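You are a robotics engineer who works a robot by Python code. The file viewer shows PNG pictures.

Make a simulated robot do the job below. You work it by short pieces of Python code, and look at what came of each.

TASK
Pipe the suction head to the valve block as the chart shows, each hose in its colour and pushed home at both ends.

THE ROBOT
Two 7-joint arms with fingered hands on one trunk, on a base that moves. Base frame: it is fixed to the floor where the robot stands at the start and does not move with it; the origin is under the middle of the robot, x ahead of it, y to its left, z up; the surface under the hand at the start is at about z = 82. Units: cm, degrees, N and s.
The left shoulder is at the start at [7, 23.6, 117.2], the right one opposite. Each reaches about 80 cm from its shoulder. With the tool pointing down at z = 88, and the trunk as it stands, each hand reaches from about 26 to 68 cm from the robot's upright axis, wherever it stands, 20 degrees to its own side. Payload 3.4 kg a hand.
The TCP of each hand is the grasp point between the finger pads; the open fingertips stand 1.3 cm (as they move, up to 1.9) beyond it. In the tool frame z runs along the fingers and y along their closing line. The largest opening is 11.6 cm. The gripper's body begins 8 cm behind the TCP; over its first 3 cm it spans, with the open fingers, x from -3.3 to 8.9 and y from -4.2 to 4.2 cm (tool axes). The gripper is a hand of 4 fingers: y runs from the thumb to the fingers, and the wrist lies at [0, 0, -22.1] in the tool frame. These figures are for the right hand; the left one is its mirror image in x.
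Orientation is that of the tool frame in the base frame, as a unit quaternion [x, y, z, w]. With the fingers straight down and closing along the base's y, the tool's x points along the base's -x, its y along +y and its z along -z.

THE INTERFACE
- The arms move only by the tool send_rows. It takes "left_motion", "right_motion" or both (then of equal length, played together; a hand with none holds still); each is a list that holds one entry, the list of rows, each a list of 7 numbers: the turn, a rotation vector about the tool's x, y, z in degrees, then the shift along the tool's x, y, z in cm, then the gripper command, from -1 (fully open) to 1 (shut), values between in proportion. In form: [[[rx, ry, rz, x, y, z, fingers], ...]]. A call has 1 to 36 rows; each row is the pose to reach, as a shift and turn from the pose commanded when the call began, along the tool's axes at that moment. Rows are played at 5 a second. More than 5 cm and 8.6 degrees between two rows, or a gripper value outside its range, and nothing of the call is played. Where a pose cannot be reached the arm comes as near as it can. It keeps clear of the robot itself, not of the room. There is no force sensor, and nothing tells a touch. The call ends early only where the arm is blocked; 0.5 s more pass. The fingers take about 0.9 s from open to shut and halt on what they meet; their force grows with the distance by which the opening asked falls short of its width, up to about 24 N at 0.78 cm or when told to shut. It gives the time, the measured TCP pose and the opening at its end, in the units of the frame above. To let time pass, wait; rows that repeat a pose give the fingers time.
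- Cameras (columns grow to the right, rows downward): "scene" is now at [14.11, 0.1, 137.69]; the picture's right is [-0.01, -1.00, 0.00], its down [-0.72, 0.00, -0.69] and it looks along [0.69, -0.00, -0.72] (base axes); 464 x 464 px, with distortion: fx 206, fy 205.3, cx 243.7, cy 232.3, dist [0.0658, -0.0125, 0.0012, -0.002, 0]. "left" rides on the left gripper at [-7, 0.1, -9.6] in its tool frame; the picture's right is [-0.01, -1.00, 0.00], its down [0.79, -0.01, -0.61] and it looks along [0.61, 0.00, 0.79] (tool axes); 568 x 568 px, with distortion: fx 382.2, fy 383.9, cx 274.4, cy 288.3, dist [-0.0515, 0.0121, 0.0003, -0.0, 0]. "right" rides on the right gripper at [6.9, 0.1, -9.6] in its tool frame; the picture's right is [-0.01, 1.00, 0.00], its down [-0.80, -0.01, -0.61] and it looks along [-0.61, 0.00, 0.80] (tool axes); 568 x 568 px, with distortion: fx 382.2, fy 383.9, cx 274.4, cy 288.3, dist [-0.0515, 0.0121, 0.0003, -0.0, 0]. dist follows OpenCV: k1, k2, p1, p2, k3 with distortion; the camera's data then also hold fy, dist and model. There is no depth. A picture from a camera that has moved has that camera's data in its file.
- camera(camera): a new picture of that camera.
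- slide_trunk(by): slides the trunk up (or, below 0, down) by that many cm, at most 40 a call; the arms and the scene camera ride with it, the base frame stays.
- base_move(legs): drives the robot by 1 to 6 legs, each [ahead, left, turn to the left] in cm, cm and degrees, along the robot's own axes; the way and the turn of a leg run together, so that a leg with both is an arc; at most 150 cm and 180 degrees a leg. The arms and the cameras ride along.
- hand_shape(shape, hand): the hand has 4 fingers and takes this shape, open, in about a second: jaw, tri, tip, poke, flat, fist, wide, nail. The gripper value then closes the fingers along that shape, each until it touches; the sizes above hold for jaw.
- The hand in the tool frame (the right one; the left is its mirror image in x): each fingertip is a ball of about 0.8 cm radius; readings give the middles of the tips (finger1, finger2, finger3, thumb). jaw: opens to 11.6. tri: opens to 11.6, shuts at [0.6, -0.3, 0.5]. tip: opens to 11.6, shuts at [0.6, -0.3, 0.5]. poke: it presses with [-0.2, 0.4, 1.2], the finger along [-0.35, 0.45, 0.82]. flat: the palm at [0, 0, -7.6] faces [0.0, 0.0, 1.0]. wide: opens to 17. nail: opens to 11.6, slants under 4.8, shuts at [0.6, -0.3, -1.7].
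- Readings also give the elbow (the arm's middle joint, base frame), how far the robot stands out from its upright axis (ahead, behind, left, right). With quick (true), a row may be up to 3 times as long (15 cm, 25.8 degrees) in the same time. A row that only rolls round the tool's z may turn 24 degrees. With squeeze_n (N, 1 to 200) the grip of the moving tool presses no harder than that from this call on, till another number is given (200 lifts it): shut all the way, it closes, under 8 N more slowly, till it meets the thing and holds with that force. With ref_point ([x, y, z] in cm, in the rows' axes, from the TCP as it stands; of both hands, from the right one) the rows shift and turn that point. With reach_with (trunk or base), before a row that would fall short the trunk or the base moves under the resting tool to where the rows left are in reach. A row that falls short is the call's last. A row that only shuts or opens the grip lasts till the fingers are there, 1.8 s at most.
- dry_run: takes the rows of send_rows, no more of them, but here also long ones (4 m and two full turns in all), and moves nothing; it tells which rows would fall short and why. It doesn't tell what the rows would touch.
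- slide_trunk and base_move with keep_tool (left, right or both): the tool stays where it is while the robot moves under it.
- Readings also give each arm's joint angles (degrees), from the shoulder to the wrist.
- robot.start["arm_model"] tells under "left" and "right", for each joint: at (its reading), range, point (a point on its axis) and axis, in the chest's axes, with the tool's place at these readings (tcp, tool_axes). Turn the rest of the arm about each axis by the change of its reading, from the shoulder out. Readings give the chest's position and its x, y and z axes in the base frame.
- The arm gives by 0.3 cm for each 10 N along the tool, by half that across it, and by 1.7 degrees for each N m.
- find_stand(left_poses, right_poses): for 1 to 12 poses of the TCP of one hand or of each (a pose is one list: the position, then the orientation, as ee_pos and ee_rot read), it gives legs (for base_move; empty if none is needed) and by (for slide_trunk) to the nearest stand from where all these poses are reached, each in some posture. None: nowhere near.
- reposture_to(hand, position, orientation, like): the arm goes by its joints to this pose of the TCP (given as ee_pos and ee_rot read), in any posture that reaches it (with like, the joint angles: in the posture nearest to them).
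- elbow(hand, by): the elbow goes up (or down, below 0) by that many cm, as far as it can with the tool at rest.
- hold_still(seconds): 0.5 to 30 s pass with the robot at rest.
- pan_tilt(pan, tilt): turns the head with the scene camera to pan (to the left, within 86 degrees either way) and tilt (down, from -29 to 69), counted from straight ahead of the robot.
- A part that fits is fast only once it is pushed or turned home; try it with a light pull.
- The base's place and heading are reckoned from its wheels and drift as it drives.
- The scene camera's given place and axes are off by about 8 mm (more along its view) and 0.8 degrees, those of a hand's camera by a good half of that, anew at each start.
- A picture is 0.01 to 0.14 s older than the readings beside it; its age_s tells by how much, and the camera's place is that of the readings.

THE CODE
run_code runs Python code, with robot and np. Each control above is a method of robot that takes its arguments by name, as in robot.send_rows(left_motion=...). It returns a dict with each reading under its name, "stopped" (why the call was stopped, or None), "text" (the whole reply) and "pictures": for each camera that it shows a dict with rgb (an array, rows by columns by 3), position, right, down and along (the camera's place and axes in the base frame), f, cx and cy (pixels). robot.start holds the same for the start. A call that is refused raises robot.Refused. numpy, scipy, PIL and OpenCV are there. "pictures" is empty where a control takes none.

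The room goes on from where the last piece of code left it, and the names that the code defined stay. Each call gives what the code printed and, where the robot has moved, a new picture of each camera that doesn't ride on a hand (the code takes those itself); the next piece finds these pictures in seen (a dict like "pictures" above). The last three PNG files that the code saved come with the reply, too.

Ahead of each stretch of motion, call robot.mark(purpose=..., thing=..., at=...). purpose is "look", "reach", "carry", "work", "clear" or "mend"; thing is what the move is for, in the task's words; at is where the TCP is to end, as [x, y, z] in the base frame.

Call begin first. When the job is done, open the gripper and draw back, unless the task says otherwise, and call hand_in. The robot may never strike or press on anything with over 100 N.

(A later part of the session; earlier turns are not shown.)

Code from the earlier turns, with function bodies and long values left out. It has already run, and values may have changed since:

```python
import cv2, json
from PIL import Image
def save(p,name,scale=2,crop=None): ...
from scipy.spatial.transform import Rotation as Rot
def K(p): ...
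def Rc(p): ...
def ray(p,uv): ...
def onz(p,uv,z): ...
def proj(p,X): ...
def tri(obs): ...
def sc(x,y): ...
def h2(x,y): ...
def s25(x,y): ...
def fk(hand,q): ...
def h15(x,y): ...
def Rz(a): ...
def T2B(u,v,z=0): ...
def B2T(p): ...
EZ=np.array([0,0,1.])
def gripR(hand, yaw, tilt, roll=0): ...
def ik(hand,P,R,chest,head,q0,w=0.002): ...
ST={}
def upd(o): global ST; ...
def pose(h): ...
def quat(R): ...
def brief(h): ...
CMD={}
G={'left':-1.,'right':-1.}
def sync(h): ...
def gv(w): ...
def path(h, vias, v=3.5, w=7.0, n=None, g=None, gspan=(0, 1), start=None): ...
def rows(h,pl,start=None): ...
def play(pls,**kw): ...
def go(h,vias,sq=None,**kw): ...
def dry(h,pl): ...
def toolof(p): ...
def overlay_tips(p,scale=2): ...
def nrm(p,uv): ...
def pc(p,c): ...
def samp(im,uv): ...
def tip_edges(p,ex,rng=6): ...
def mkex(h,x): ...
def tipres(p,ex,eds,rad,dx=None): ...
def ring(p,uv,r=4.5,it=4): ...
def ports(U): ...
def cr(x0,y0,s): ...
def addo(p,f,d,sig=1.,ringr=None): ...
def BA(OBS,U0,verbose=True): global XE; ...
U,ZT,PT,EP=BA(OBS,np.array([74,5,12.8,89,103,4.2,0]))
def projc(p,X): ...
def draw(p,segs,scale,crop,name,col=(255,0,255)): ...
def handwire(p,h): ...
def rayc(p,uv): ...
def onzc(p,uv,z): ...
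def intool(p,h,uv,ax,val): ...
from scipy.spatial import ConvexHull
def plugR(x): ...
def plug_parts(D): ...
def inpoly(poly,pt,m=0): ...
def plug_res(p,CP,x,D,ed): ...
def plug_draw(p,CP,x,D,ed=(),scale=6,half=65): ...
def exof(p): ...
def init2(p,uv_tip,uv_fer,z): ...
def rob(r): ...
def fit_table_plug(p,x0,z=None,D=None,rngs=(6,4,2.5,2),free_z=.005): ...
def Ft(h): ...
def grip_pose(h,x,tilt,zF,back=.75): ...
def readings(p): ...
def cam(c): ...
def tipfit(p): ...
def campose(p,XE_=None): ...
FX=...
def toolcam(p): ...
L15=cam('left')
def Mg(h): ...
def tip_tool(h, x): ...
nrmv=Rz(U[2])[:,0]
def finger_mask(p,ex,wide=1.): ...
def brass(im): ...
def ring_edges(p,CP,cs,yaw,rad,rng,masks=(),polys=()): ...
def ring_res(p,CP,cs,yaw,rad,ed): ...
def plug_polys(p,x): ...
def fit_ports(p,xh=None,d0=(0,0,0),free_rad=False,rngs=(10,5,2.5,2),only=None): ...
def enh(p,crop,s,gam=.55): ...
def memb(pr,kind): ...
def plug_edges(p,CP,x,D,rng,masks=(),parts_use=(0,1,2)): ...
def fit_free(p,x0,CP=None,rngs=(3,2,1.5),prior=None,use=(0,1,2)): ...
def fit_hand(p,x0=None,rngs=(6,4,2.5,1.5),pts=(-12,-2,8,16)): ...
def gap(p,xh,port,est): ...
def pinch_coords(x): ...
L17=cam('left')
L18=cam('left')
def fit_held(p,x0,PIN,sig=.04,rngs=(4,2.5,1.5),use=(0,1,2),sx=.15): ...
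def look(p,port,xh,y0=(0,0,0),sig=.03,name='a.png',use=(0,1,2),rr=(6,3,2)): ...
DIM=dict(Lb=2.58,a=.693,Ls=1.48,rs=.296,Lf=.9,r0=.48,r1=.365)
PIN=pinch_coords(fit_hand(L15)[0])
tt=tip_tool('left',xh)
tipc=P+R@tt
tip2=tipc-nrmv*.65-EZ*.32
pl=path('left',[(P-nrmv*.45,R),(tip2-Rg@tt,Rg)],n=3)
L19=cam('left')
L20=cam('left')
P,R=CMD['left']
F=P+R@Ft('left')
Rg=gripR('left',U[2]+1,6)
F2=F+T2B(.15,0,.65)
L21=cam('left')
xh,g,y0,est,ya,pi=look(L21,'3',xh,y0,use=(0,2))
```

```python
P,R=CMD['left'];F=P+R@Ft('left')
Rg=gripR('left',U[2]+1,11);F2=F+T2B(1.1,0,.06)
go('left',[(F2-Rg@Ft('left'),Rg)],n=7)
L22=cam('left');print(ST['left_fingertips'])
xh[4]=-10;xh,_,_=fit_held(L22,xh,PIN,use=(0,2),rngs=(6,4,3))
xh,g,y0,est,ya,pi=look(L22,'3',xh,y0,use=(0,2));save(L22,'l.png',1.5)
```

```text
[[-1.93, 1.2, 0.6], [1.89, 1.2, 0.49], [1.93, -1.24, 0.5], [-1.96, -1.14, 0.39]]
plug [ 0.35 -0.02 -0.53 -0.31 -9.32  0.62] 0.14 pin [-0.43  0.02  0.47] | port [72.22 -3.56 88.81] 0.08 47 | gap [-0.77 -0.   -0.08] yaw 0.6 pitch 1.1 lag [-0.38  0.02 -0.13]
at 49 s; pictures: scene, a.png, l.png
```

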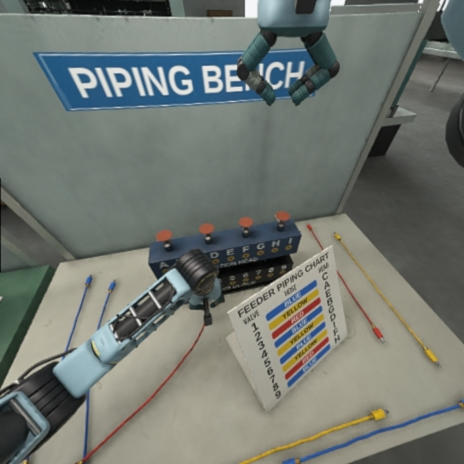

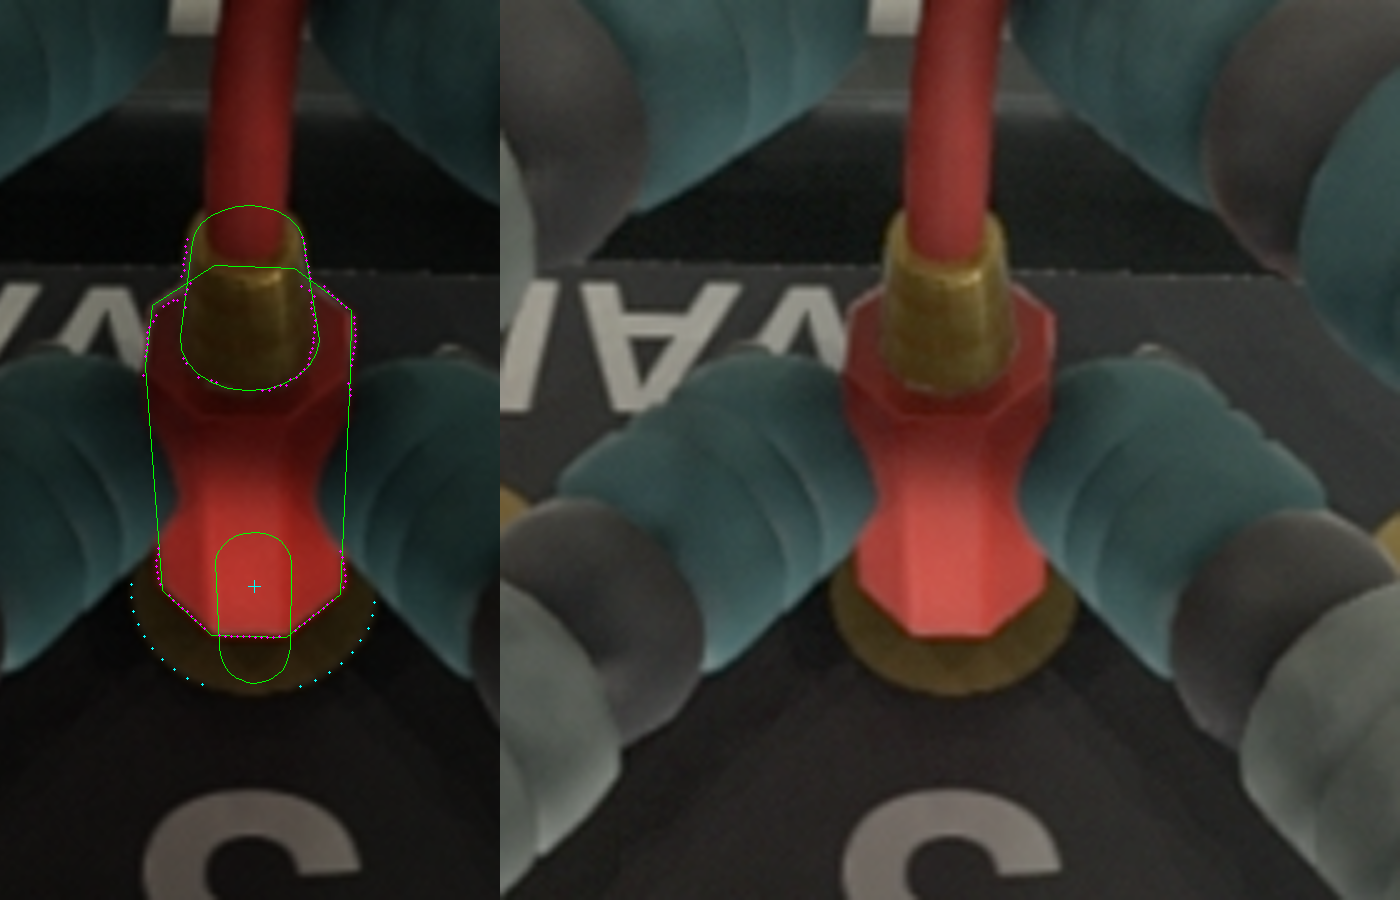

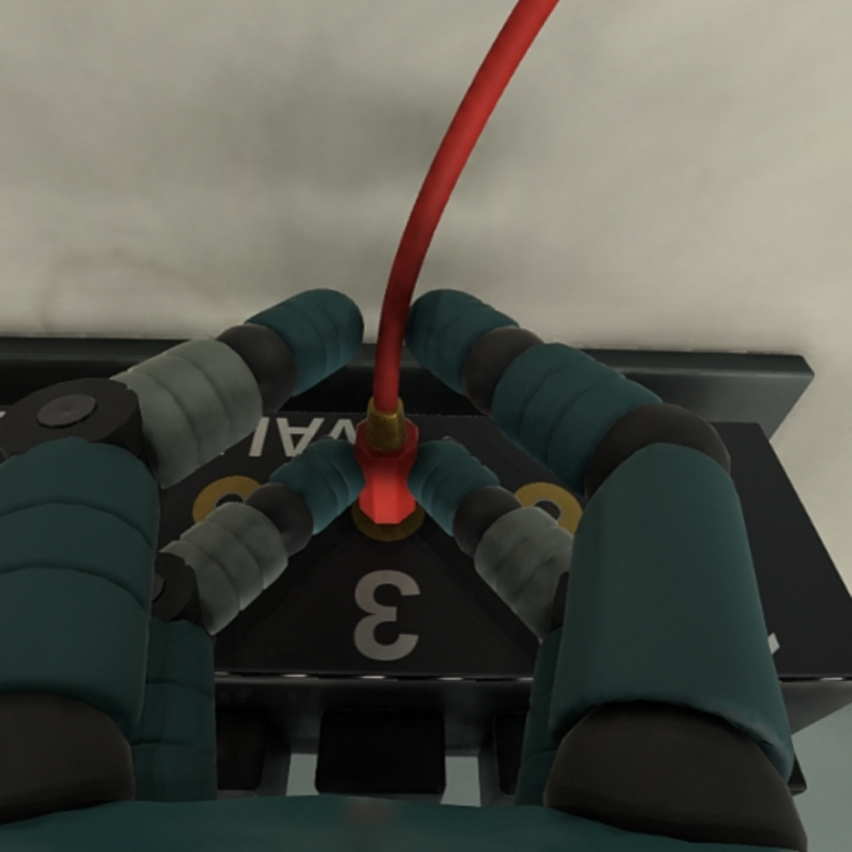

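```python
P,R=CMD['left']
go('left',[(P+T2B(.4,0,0),R)],n=3)
L23=cam('left');print(ST['left_fingertips'])
xh,g,y0,est,ya,pi=look(L23,'3',xh,y0,use=(0,2))
```

```text
[[-1.93, 1.2, 0.6], [1.89, 1.2, 0.49], [1.93, -1.24, 0.5], [-1.96, -1.14, 0.39]]
plug [  0.03  -0.02  -0.5   -0.7  -10.99   1.69] 0.14 pin [-0.12  0.02  0.49] | port [72.22 -3.55 88.81] 0.11 55 | gap [-0.75 -0.   -0.07] yaw 0.1 pitch -0.5 lag [-0.48  0.07 -0.05]
at 50 s; pictures: scene, a.png
```

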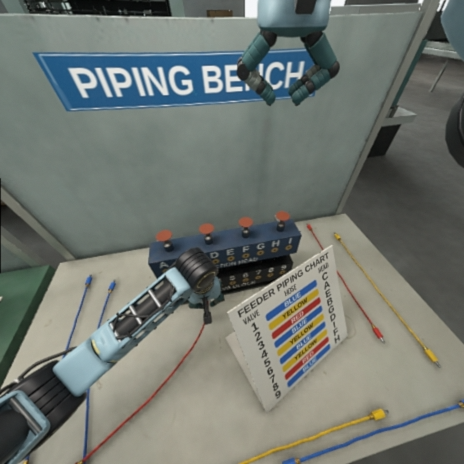

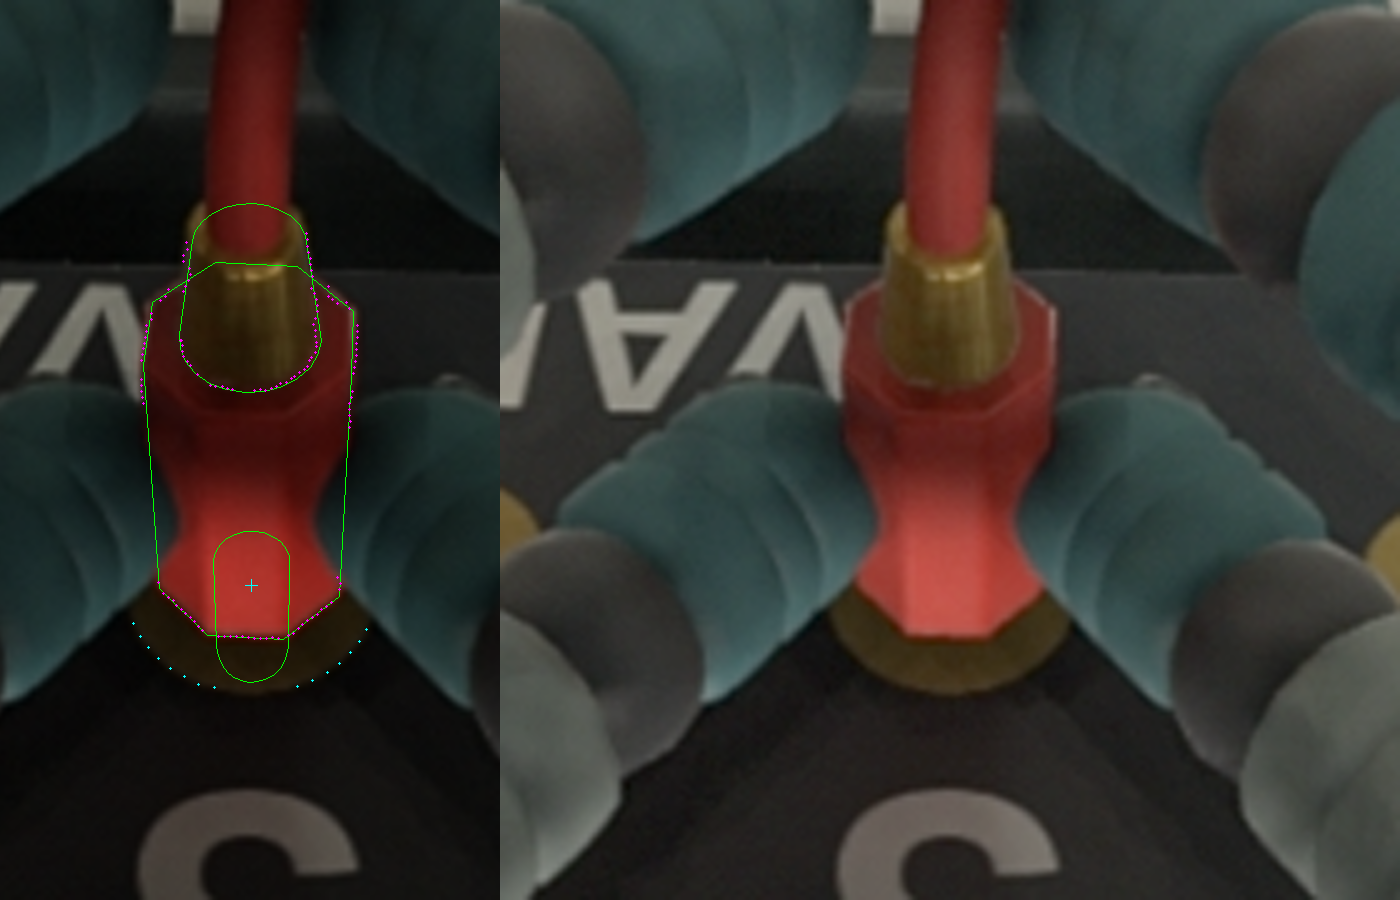

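```python
P,R=CMD['left'];g0=G['left']
P1=P+T2B(-.45,0,0);P2=P1+T2B(-2.05,0,-.35)
pl=[(P1,R,g0),(P1,R,gv(1.3)),(P1,R,gv(1.8)),((P1+P2)/2,R,gv(1.8)),(P2,R,gv(1.6)),(P2,R,gv(1.0)),(P2,R,gv(.5)),(P2,R,gv(.5))]
play({'left':pl})
L24=cam('left');print(ST['left_fingertips'])
def seated(p,port,y0=(0,0,0),name='a.png',d0=.8):
    # fit the ports, then the plug on the port's axis: depth of the tip centre (home, flush = 1.18)
    CP=campose(p);est=ports(U);x=np.r_[est[port]+np.array(y0)-nrmv*(DIM['Lb']/2+1.18-d0),U[2],0,0]
    def polys(x):
        uvs=[pc(p,((x[:3]+v@plugR(x).T)-CP[0])@CP[1]) for v in plug_parts(DIM)];return [u[ConvexHull(u).vertices] for u in uvs]
    global plug_polys
    keep=plug_polys;plug_polys=lambda p_,x_:polys(x)
    try: est,y,red,e2=fit_ports(p,x,y0,rngs=(7,3,2))
    finally: plug_polys=keep
    x[:3]=est[port]-nrmv*(DIM['Lb']/2+1.18-d0)
    def pr(y):
        d=B2T(y[:3]+plugR(y)[:,0]*(DIM['Lb']/2+.5)-est[port]);return np.r_[d[1]/.03,d[2]/.02,(y[3]-U[2])/1.5,y[4]/1.5,y[5]/15]
    x,ed,e=fit_free(p,x,CP,(7,4,2.5,1.5),pr,(0,2))
    dep=B2T(x[:3]-est[port])[0]+DIM['Lb']/2+1.18
    print('port',B2T(est[port]),len(red),'depth %.2f'%dep,'ang',x[3:]-[U[2],0,0],round(e,2),len(ed),'lag',B2T(readings(p)[0]-p['cmd'][0]),'pinch behind centre',B2T(x[:3]-(p['tool'][0]+p['tool'][1]@Ft(p['cam']))))
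    im=plug_draw(p,CP,x,DIM,ed,5,90);c=pc(p,((x[:3]+plug_parts(DIM)[0]@plugR(x).T)-CP[0])@CP[1]).mean(0).round().astype(int)-90
    for e_ in red: cv2.circle(im,tuple(int(a) for a in((e_[3]-c+.5)*5-.5).round()),1,(0,255,255),-1)
    Image.fromarray(np.hstack([im[:,200:-200],enh(p,(c[0],c[1],c[0]+180,c[1]+180),5,.7)])).save(name)
    return dep,x,y[:3]
seated(L23,'3',y0,'b.png');dep,xs,y0=seated(L24,'3',y0)
```

```text
[[-1.96, 0.77, 0.31], [1.93, 1.0, 0.32], [1.88, -1.0, 0.35], [-1.9, -1.12, 0.33]]
port [72.22 -3.55 88.81] 55 depth 0.85 ang [ 0.3   0.46 -0.75] 0.23 126 lag [-0.48  0.07 -0.05] pinch behind centre [ 0.23 -0.02 -0.58]
port [72.28 -3.54 88.93] 30 depth 0.61 ang [ 1.2  -2.01 -0.61] 0.34 99 lag [ 0.07  0.04 -0.09] pinch behind centre [ 2.03 -0.01 -0.03]
at 53 s; pictures: scene, b.png, a.png
```

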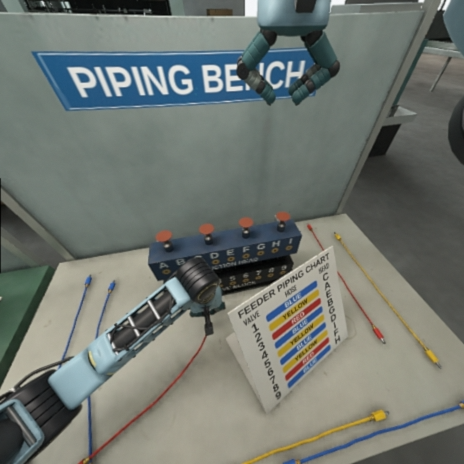

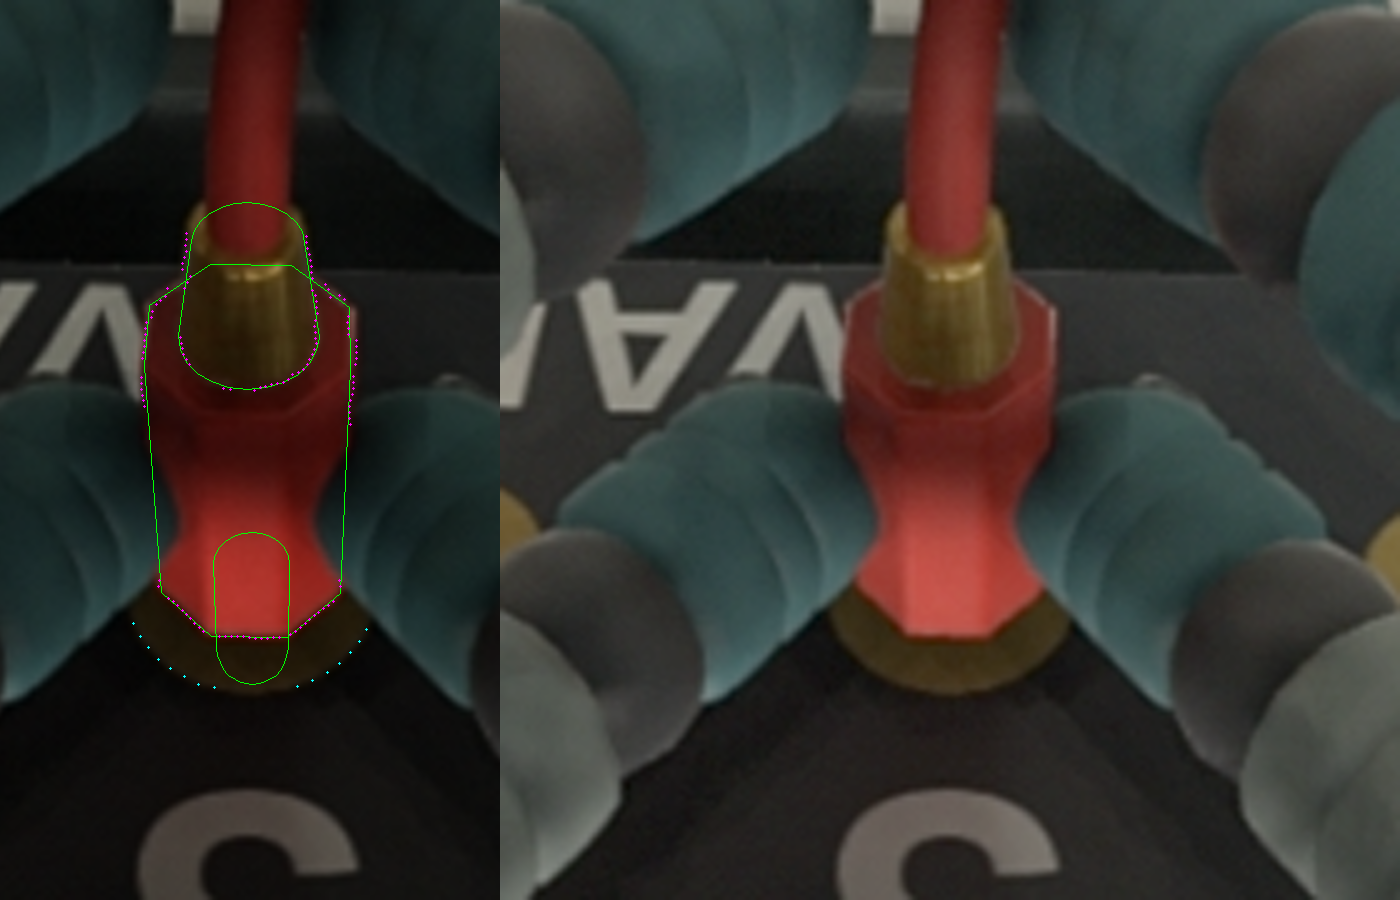

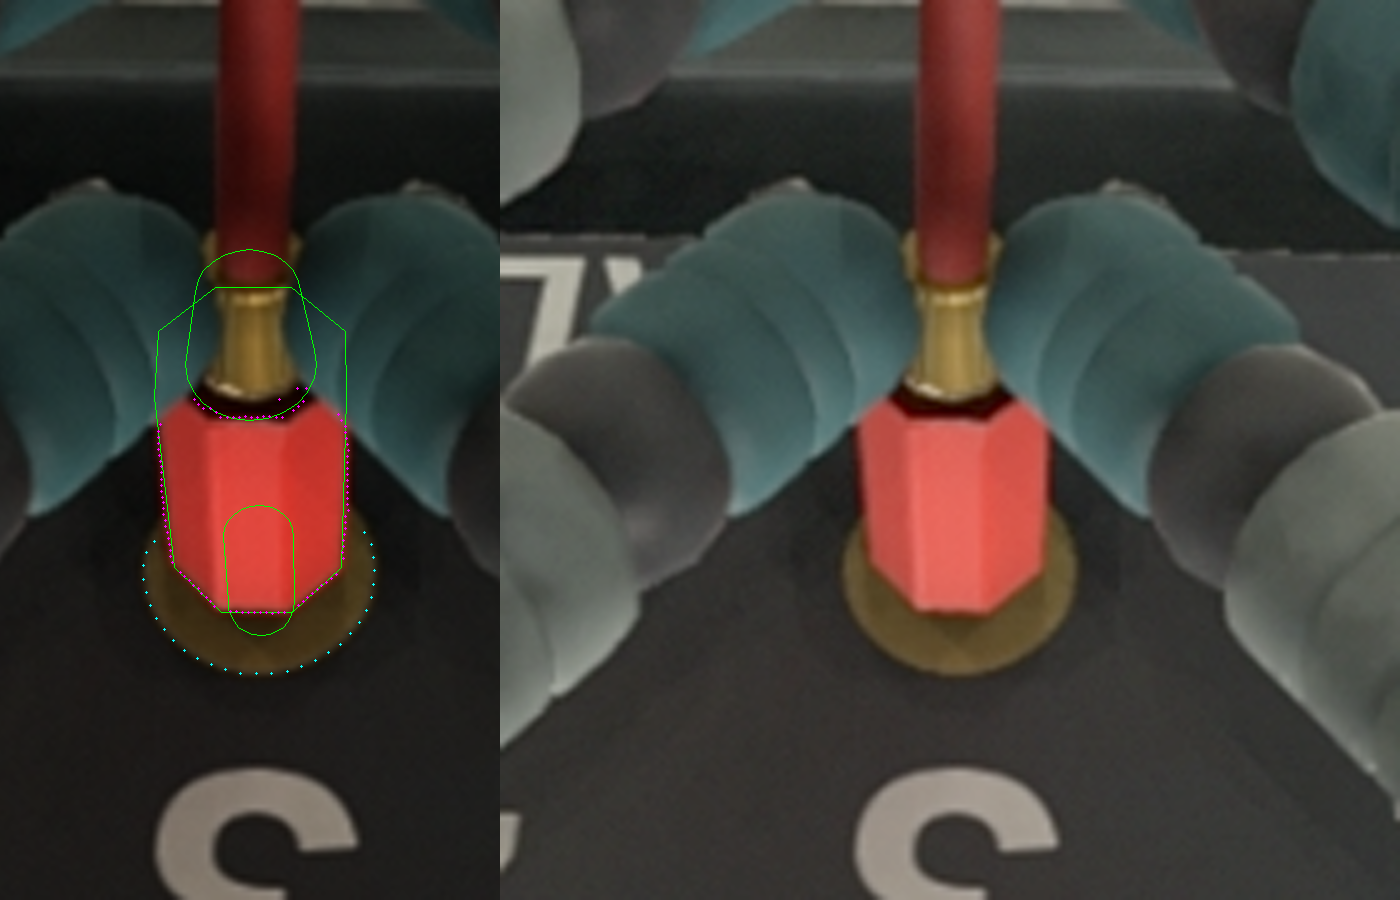

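```python
P,R=CMD['left']
go('left',[(P+T2B(1.1,0,0),R)],n=6)
L25=cam('left');print(ST['left_fingertips'])
dep,xs,y0=seated(L25,'3',y0)
```

```text
[[-1.86, 0.88, 0.39], [1.87, 1.06, 0.38], [1.88, -1.0, 0.35], [-1.92, -1.05, 0.4]]
port [72.22 -3.52 88.82] 24 depth 1.12 ang [ 0.92  1.82 -0.48] 0.37 99 lag [-0.53  0.03 -0.16] pinch behind centre [ 1.96  0.03 -0.14]
at 55 s; pictures: scene, a.png
```

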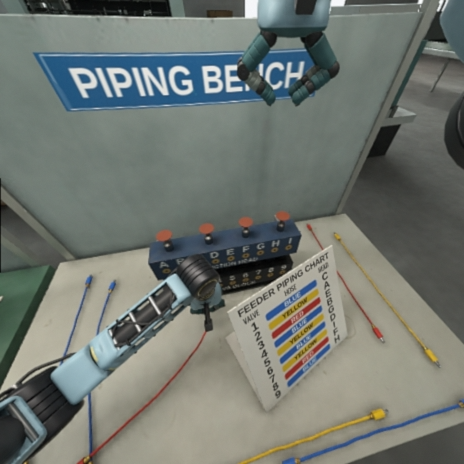

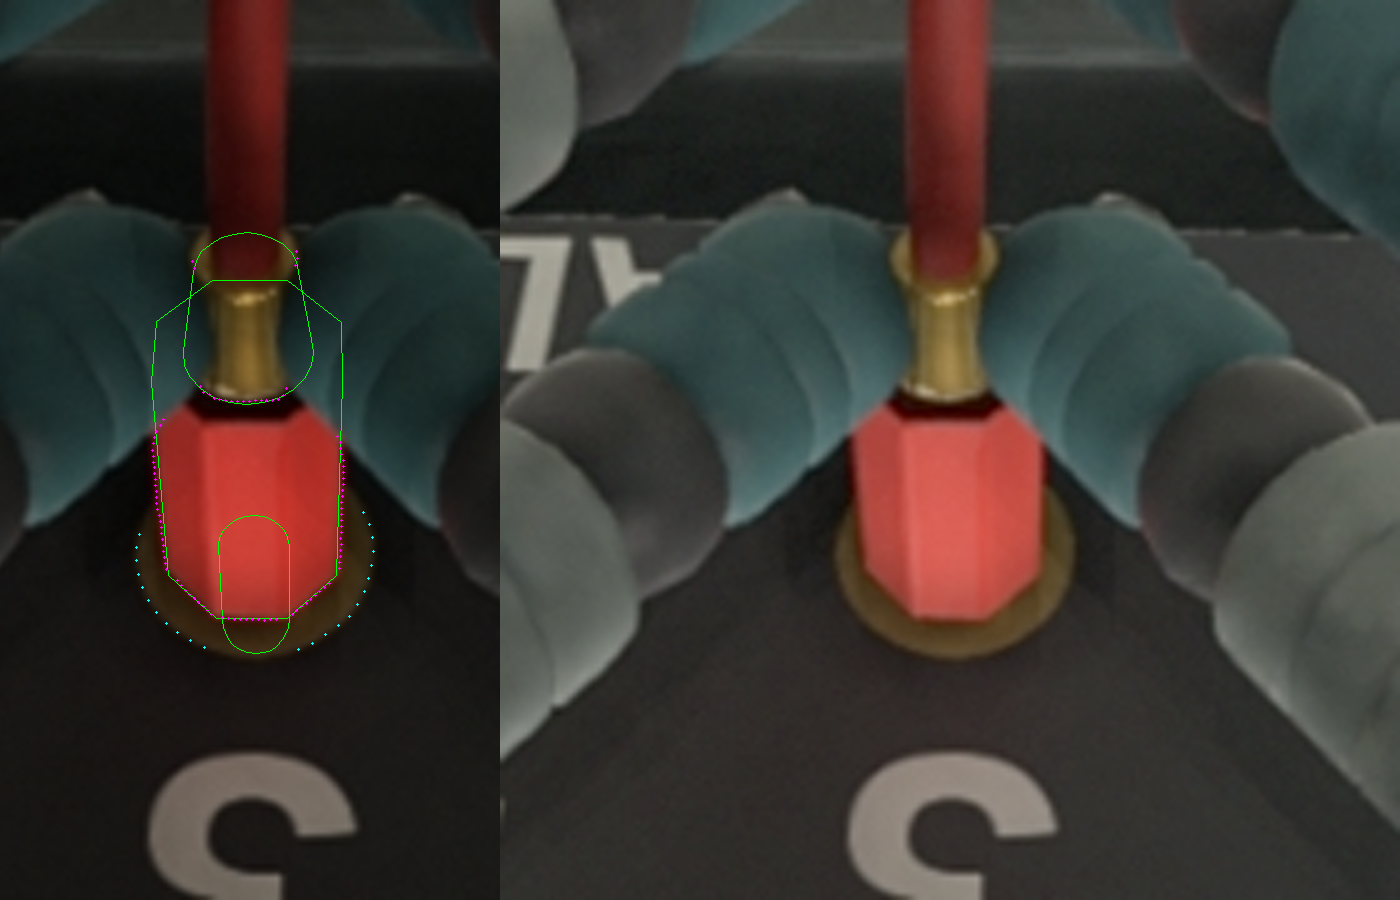

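```python
P,R=CMD['left']
go('left',[(P+T2B(.25,0,0),R)],n=2)
L26=cam('left');print(ST['left_fingertips'])
dep,xs,y0=seated(L26,'3',y0,d0=1.1)
def angerr(p): return Rot.from_matrix(readings(p)[1]@p['cmd'][1].T).as_rotvec(degrees=True)@Rz(U[2])
for p in (L17,L21,L22,L23,L24,L25,L26): print(angerr(p))
```

```text
[[-1.86, 0.88, 0.39], [1.87, 1.06, 0.38], [1.88, -1.0, 0.35], [-1.92, -1.05, 0.4]]
port [72.27 -3.51 88.79] 25 depth 1.10 ang [ 0.5   0.24 -0.21] 0.56 97 lag [-0.74  0.04 -0.14] pinch behind centre [ 1.95  0.03 -0.14]
[ 0.22 -0.15  0.15]
[ 0.19  0.2  -0.15]
[ 0.2   0.57 -0.09]
[ 0.1   0.49 -0.19]
[ 0.08  0.28 -0.03]
[ 0.14  0.45 -0.25]
[ 0.21  0.53 -0.21]
at 56 s; pictures: scene, a.png
```

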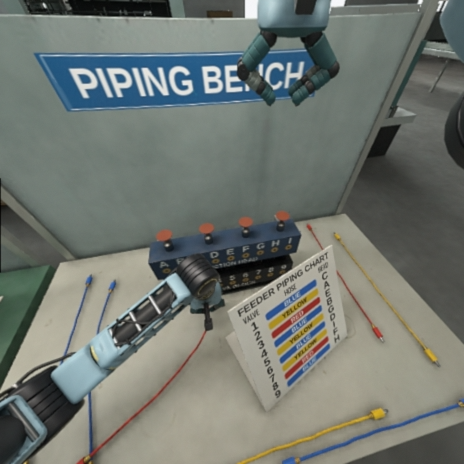

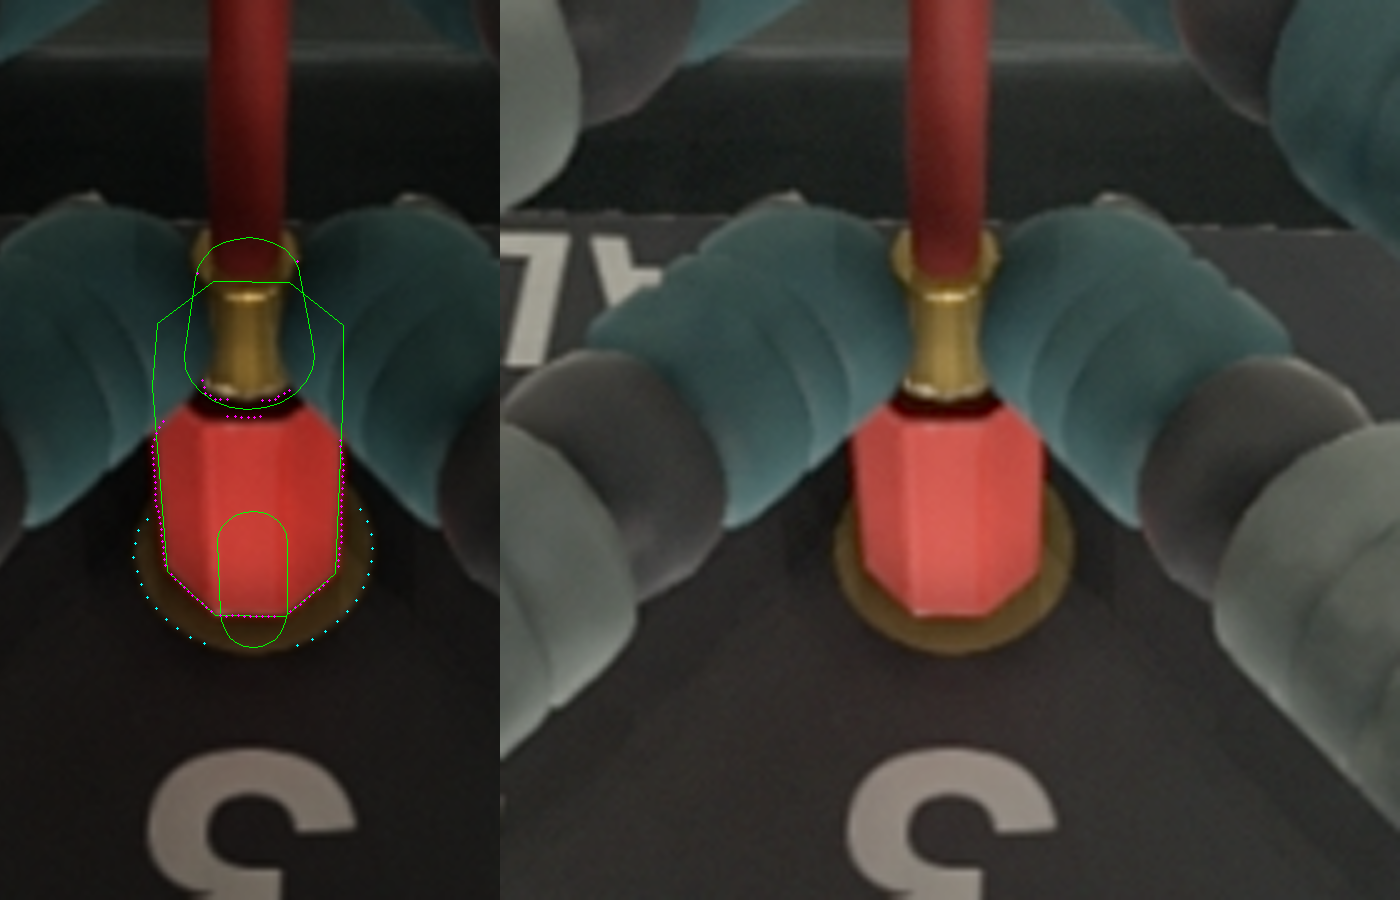

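```python
P,R=CMD['left']
pl=[(P+T2B(-.4,0,0),R,G['left']),(P+T2B(-.75,0,0),R,gv(.25)),(P+T2B(-.95,0,0),R,gv(.25)),(P+T2B(-1.2,0,0),R,gv(.25)),(P+T2B(-1.35,0,0),R,gv(.25))]
play({'left':pl})
L27=cam('left');print(ST['left_fingertips'])
dep,xs,y0=seated(L27,'3',y0,d0=1.1)
```

```text
[[-1.86, 0.88, 0.39], [1.9, 0.96, 0.34], [1.86, -0.87, 0.38], [-1.92, -1.05, 0.4]]
port [72.29 -3.57 88.85] 27 depth 1.10 ang [ 0.15  1.84 -1.49] 0.29 94 lag [ 0.35  0.1  -0.1 ] pinch behind centre [ 2.22 -0.06 -0.19]
at 58 s; pictures: scene, a.png
```

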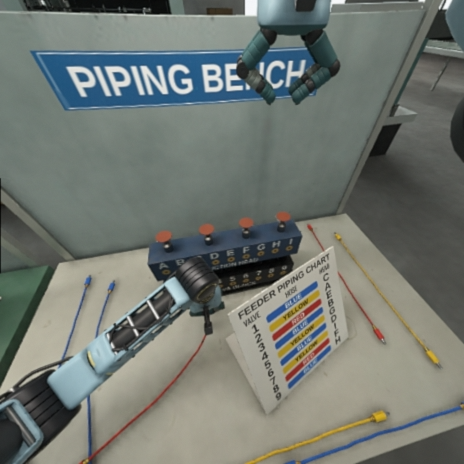

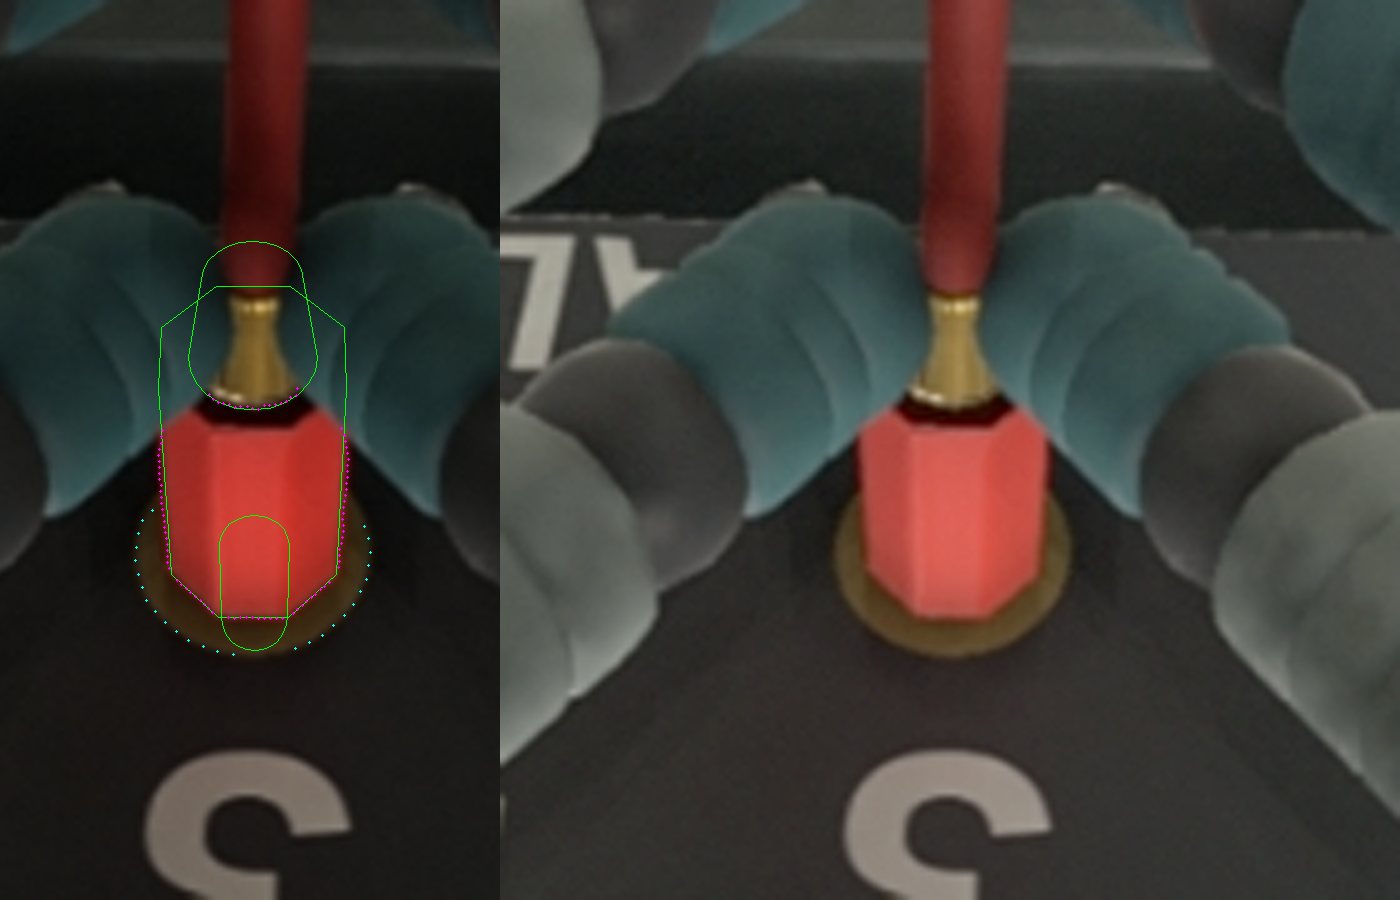

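```python
U[:2]=T2B(72.22,-12.06)[:2];U[3]=88.85;U[4]=102.05;U[6]=0
ZP=82.56
robot.mark(purpose='clear',thing='red hose at valve 3',at=T2B(65,-2,95).tolist())
P,R=CMD['left']
play({'left':[(P+T2B(.3,0,0),R,gv(1.2)),(P+T2B(.3,0,0),R,gv(2.2)),(P+T2B(.2,0,1.2),R,gv(2.8))]})
xb=FX[1].copy();xb[2]=ZP
Ph,Rh=grip_pose('left',xb,0,87.3,back=.65)
robot.mark(purpose='reach',thing='blue hose plug',at=(Ph-EZ*4.5).tolist())
pl=path('left',[(T2B(64.5,0,95),gripR('left',13,6)),(T2B(65.5,16,95),gripR('left',10,2)),(T2B(76,26,92),Rh),(Ph,Rh)],v=4)
print(len(pl),dry('left',pl))
play({'left':pl});brief('left')
COL='blue'
def table_fit(p,x0,name='a.png',rngs=(12,7,4,2.5,1.5)):
    x0=np.array(x0,float);x0[2]=ZP;x0[4:]=0
    x,ed,e=fit_free(p,x0,None,rngs,lambda y:np.r_[(y[2]-ZP)/.003,y[4]/.3,y[5]/2])
    print('plug T',B2T(x[:3]),'yawT %.1f'%(x[3]-U[2]),'pitch %.1f roll %.1f'%(x[4],x[5]),'res %.2f'%e,len(ed))
    Image.fromarray(np.hstack([cv2.resize(p['rgb'],(780,780),interpolation=cv2.INTER_CUBIC),plug_draw(p,campose(p),x,DIM,ed,6,65)])).save(name)
    return x
Lp=cam('left');xb=table_fit(Lp,xb)
```

```text
14 every row is in reach
left fingertips at the last pose, as now bent (base frame): [[71.5, 43.4, 87.3], [75.3, 43.8, 87.2], [74.9, 48.2, 87.4], [71.1, 47.8, 87.4]]
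left T [81.62 28.18 87.71] q [ 31.  52. -32.  73.  58. -85. -80.] w 2.84 elbowT [ 52.  35. 114.] chest [24.9, 1.44, 128.23] base [24.25, 1.52, -0.1] t 63.0
plug T [84.29 27.56 82.56] yawT -7.6 pitch 0.2 roll 0.6 res 0.12 187
at 63 s; pictures: scene, a.png
```

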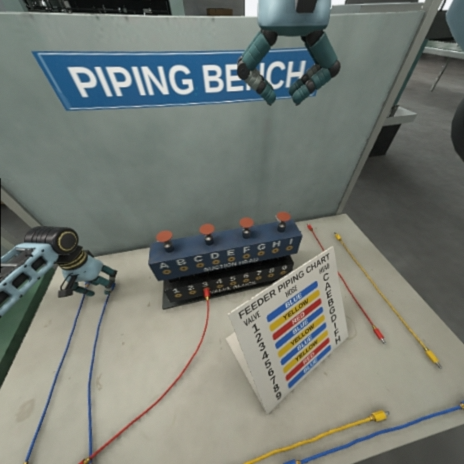

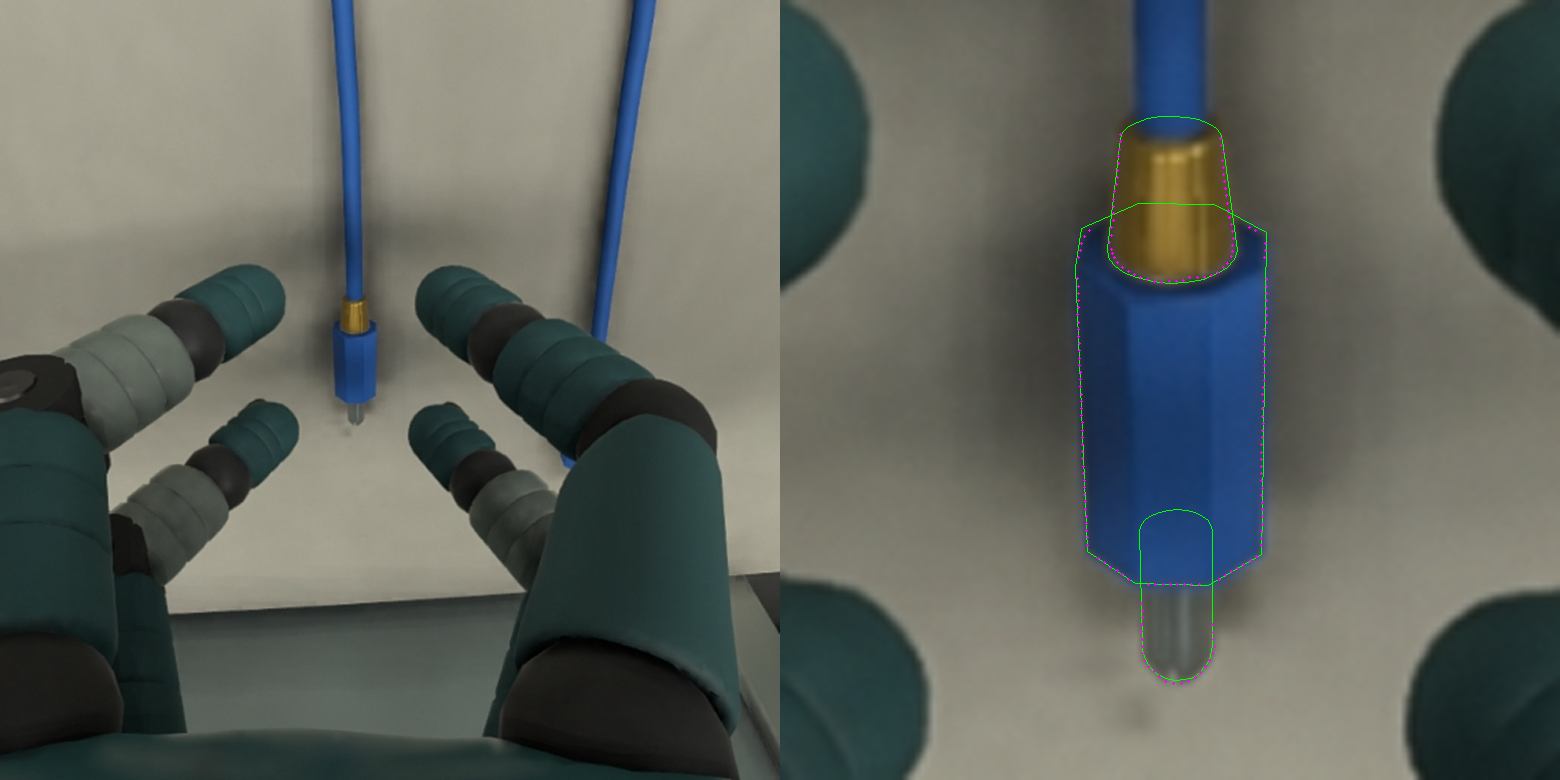

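```python
ZF={'left':82.83,'right':82.83}
def pick(h,p,x,back=.65,wopen=2.4,tilt=0,zF=None,lift=None):
    P,R=grip_pose(h,x,tilt,zF or ZF[h],back=back)
    P[:2]+=(CMD[h][0]-p['tool'][0])[:2]
    pl=path(h,[(P+EZ*1.6,R),(P,R)],v=1.7,g=gv(wopen),gspan=(0,.5))
    pl+=[(P,R,gv(w)) for w in(1.8,1.3,1.0,.75,.75)]
    play({h:pl})
    return cam(h)
def held(p,name='a.png',x0=None):
    global PIN
    x,ed,e=fit_hand(p,x0);PIN=pinch_coords(x)
    print('held',x,'res %.2f'%e,len(ed),'pin',PIN,'tips',[t[1] for t in p['st'][p['cam']+'_fingertips']])
    Image.fromarray(np.hstack([cv2.resize(p['rgb'],(780,780),interpolation=cv2.INTER_CUBIC),plug_draw(p,toolcam(p),x,DIM,ed,6,65)])).save(name)
    return x
p1=pick('left',Lp,xb);xh=held(p1,'b.png')
robot.mark(purpose='carry',thing='blue hose to valve 4',at=(ports(U)['4']-T2B(6,0)).tolist())
P,R=CMD['left']
go('left',[(P+EZ*1.5+T2B(-.3,0),R),(T2B(72,22,90.5),gripR('left',2,2))],v=2.5)
p2=cam('left');xh=held(p2)
```

```text
held [ 0.66  0.03 -0.27 -0.76 -0.15  0.01] res 0.26 171 pin [-0.66 -0.04  0.27] tips [0.62, 1.11, -1.2, -0.89]
held [ 0.68  0.03 -0.44 -0.72 -0.44  0.43] res 0.24 172 pin [-0.68 -0.04  0.44] tips [0.6, 1.16, -1.24, -0.9]
at 70 s; pictures: scene, b.png, a.png
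```

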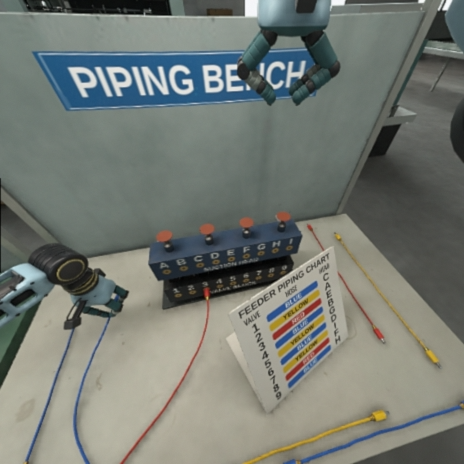

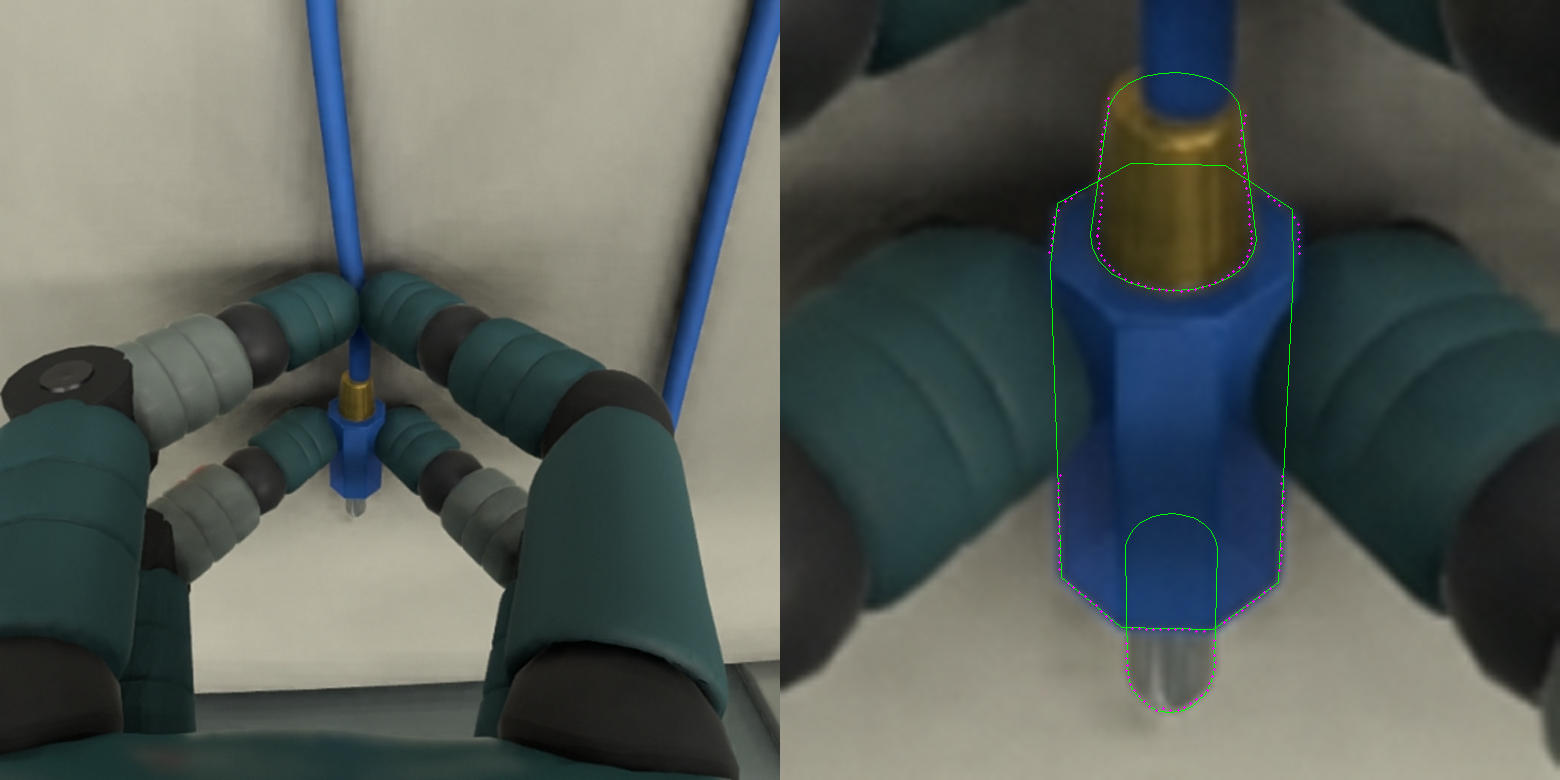

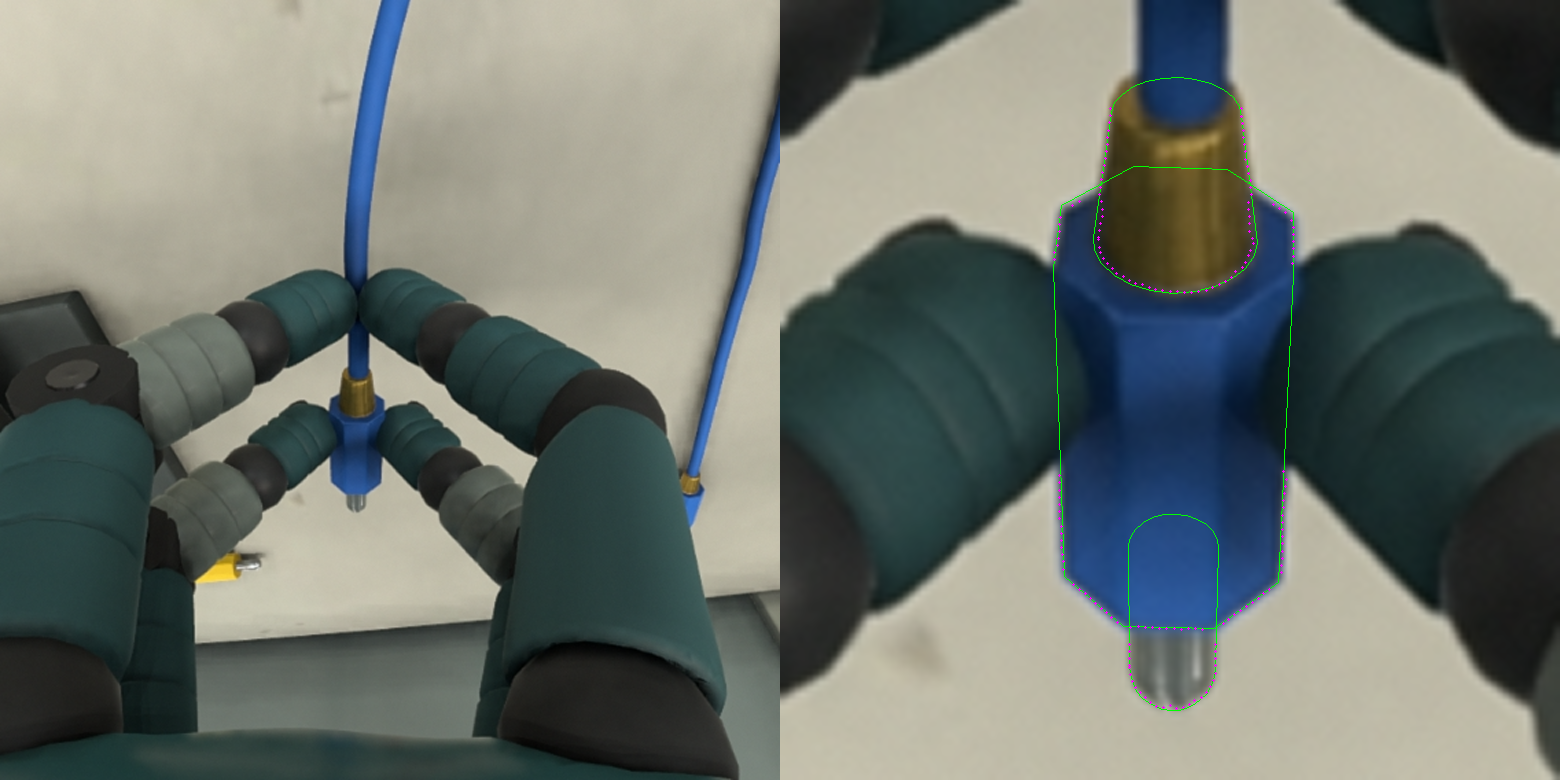

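```python
def prepose(h,port,xh,tilt,dist=1.0):
    Rg=gripR(h,U[2]-xh[3],tilt)
    return ports(U)[port]-nrmv*dist-Rg@tip_tool(h,xh),Rg
Pp,Rg=prepose('left','4',xh,3)
pl=path('left',[(T2B(65,13,94),gripR('left',4,2)),(T2B(64.5,-4,94.5),Rg),(Pp+T2B(-.6,0,1.6),Rg),(Pp,Rg)],v=3.5)
print(len(pl),B2T(Pp),dry('left',pl))
play({'left':pl});brief('left')
p3=cam('left');xh,g,y0,est,ya,pi=look(p3,'4',xh)
```

```text
13 [66.12 -7.88 89.55] every row is in reach
left fingertips at the last pose, as now bent (base frame): [[64.7, 5.8, 88.9], [68.4, 6.6, 89.1], [67.9, 8.9, 89.0], [64.1, 8.0, 88.9]]
left T [66.18 -7.83 89.48] q [ 42.  23. -65. 100.  44. -98. -13.] w 0.8 elbowT [ 56.  21. 109.] chest [24.75, 1.41, 128.13] base [24.25, 1.52, -0.1] t 75.7
plug [  2.39   1.49  -0.57 -46.27 -11.58   0.35] 0.3 pin [-0.68 -2.76  0.44] | port [72.14 -7.76 88.84] 0.03 29 | gap [-0.05  0.32  0.64] yaw -45.1 pitch -9.8 lag [ 0.04 -0.03 -0.12]
at 76 s; pictures: scene, a.png
```

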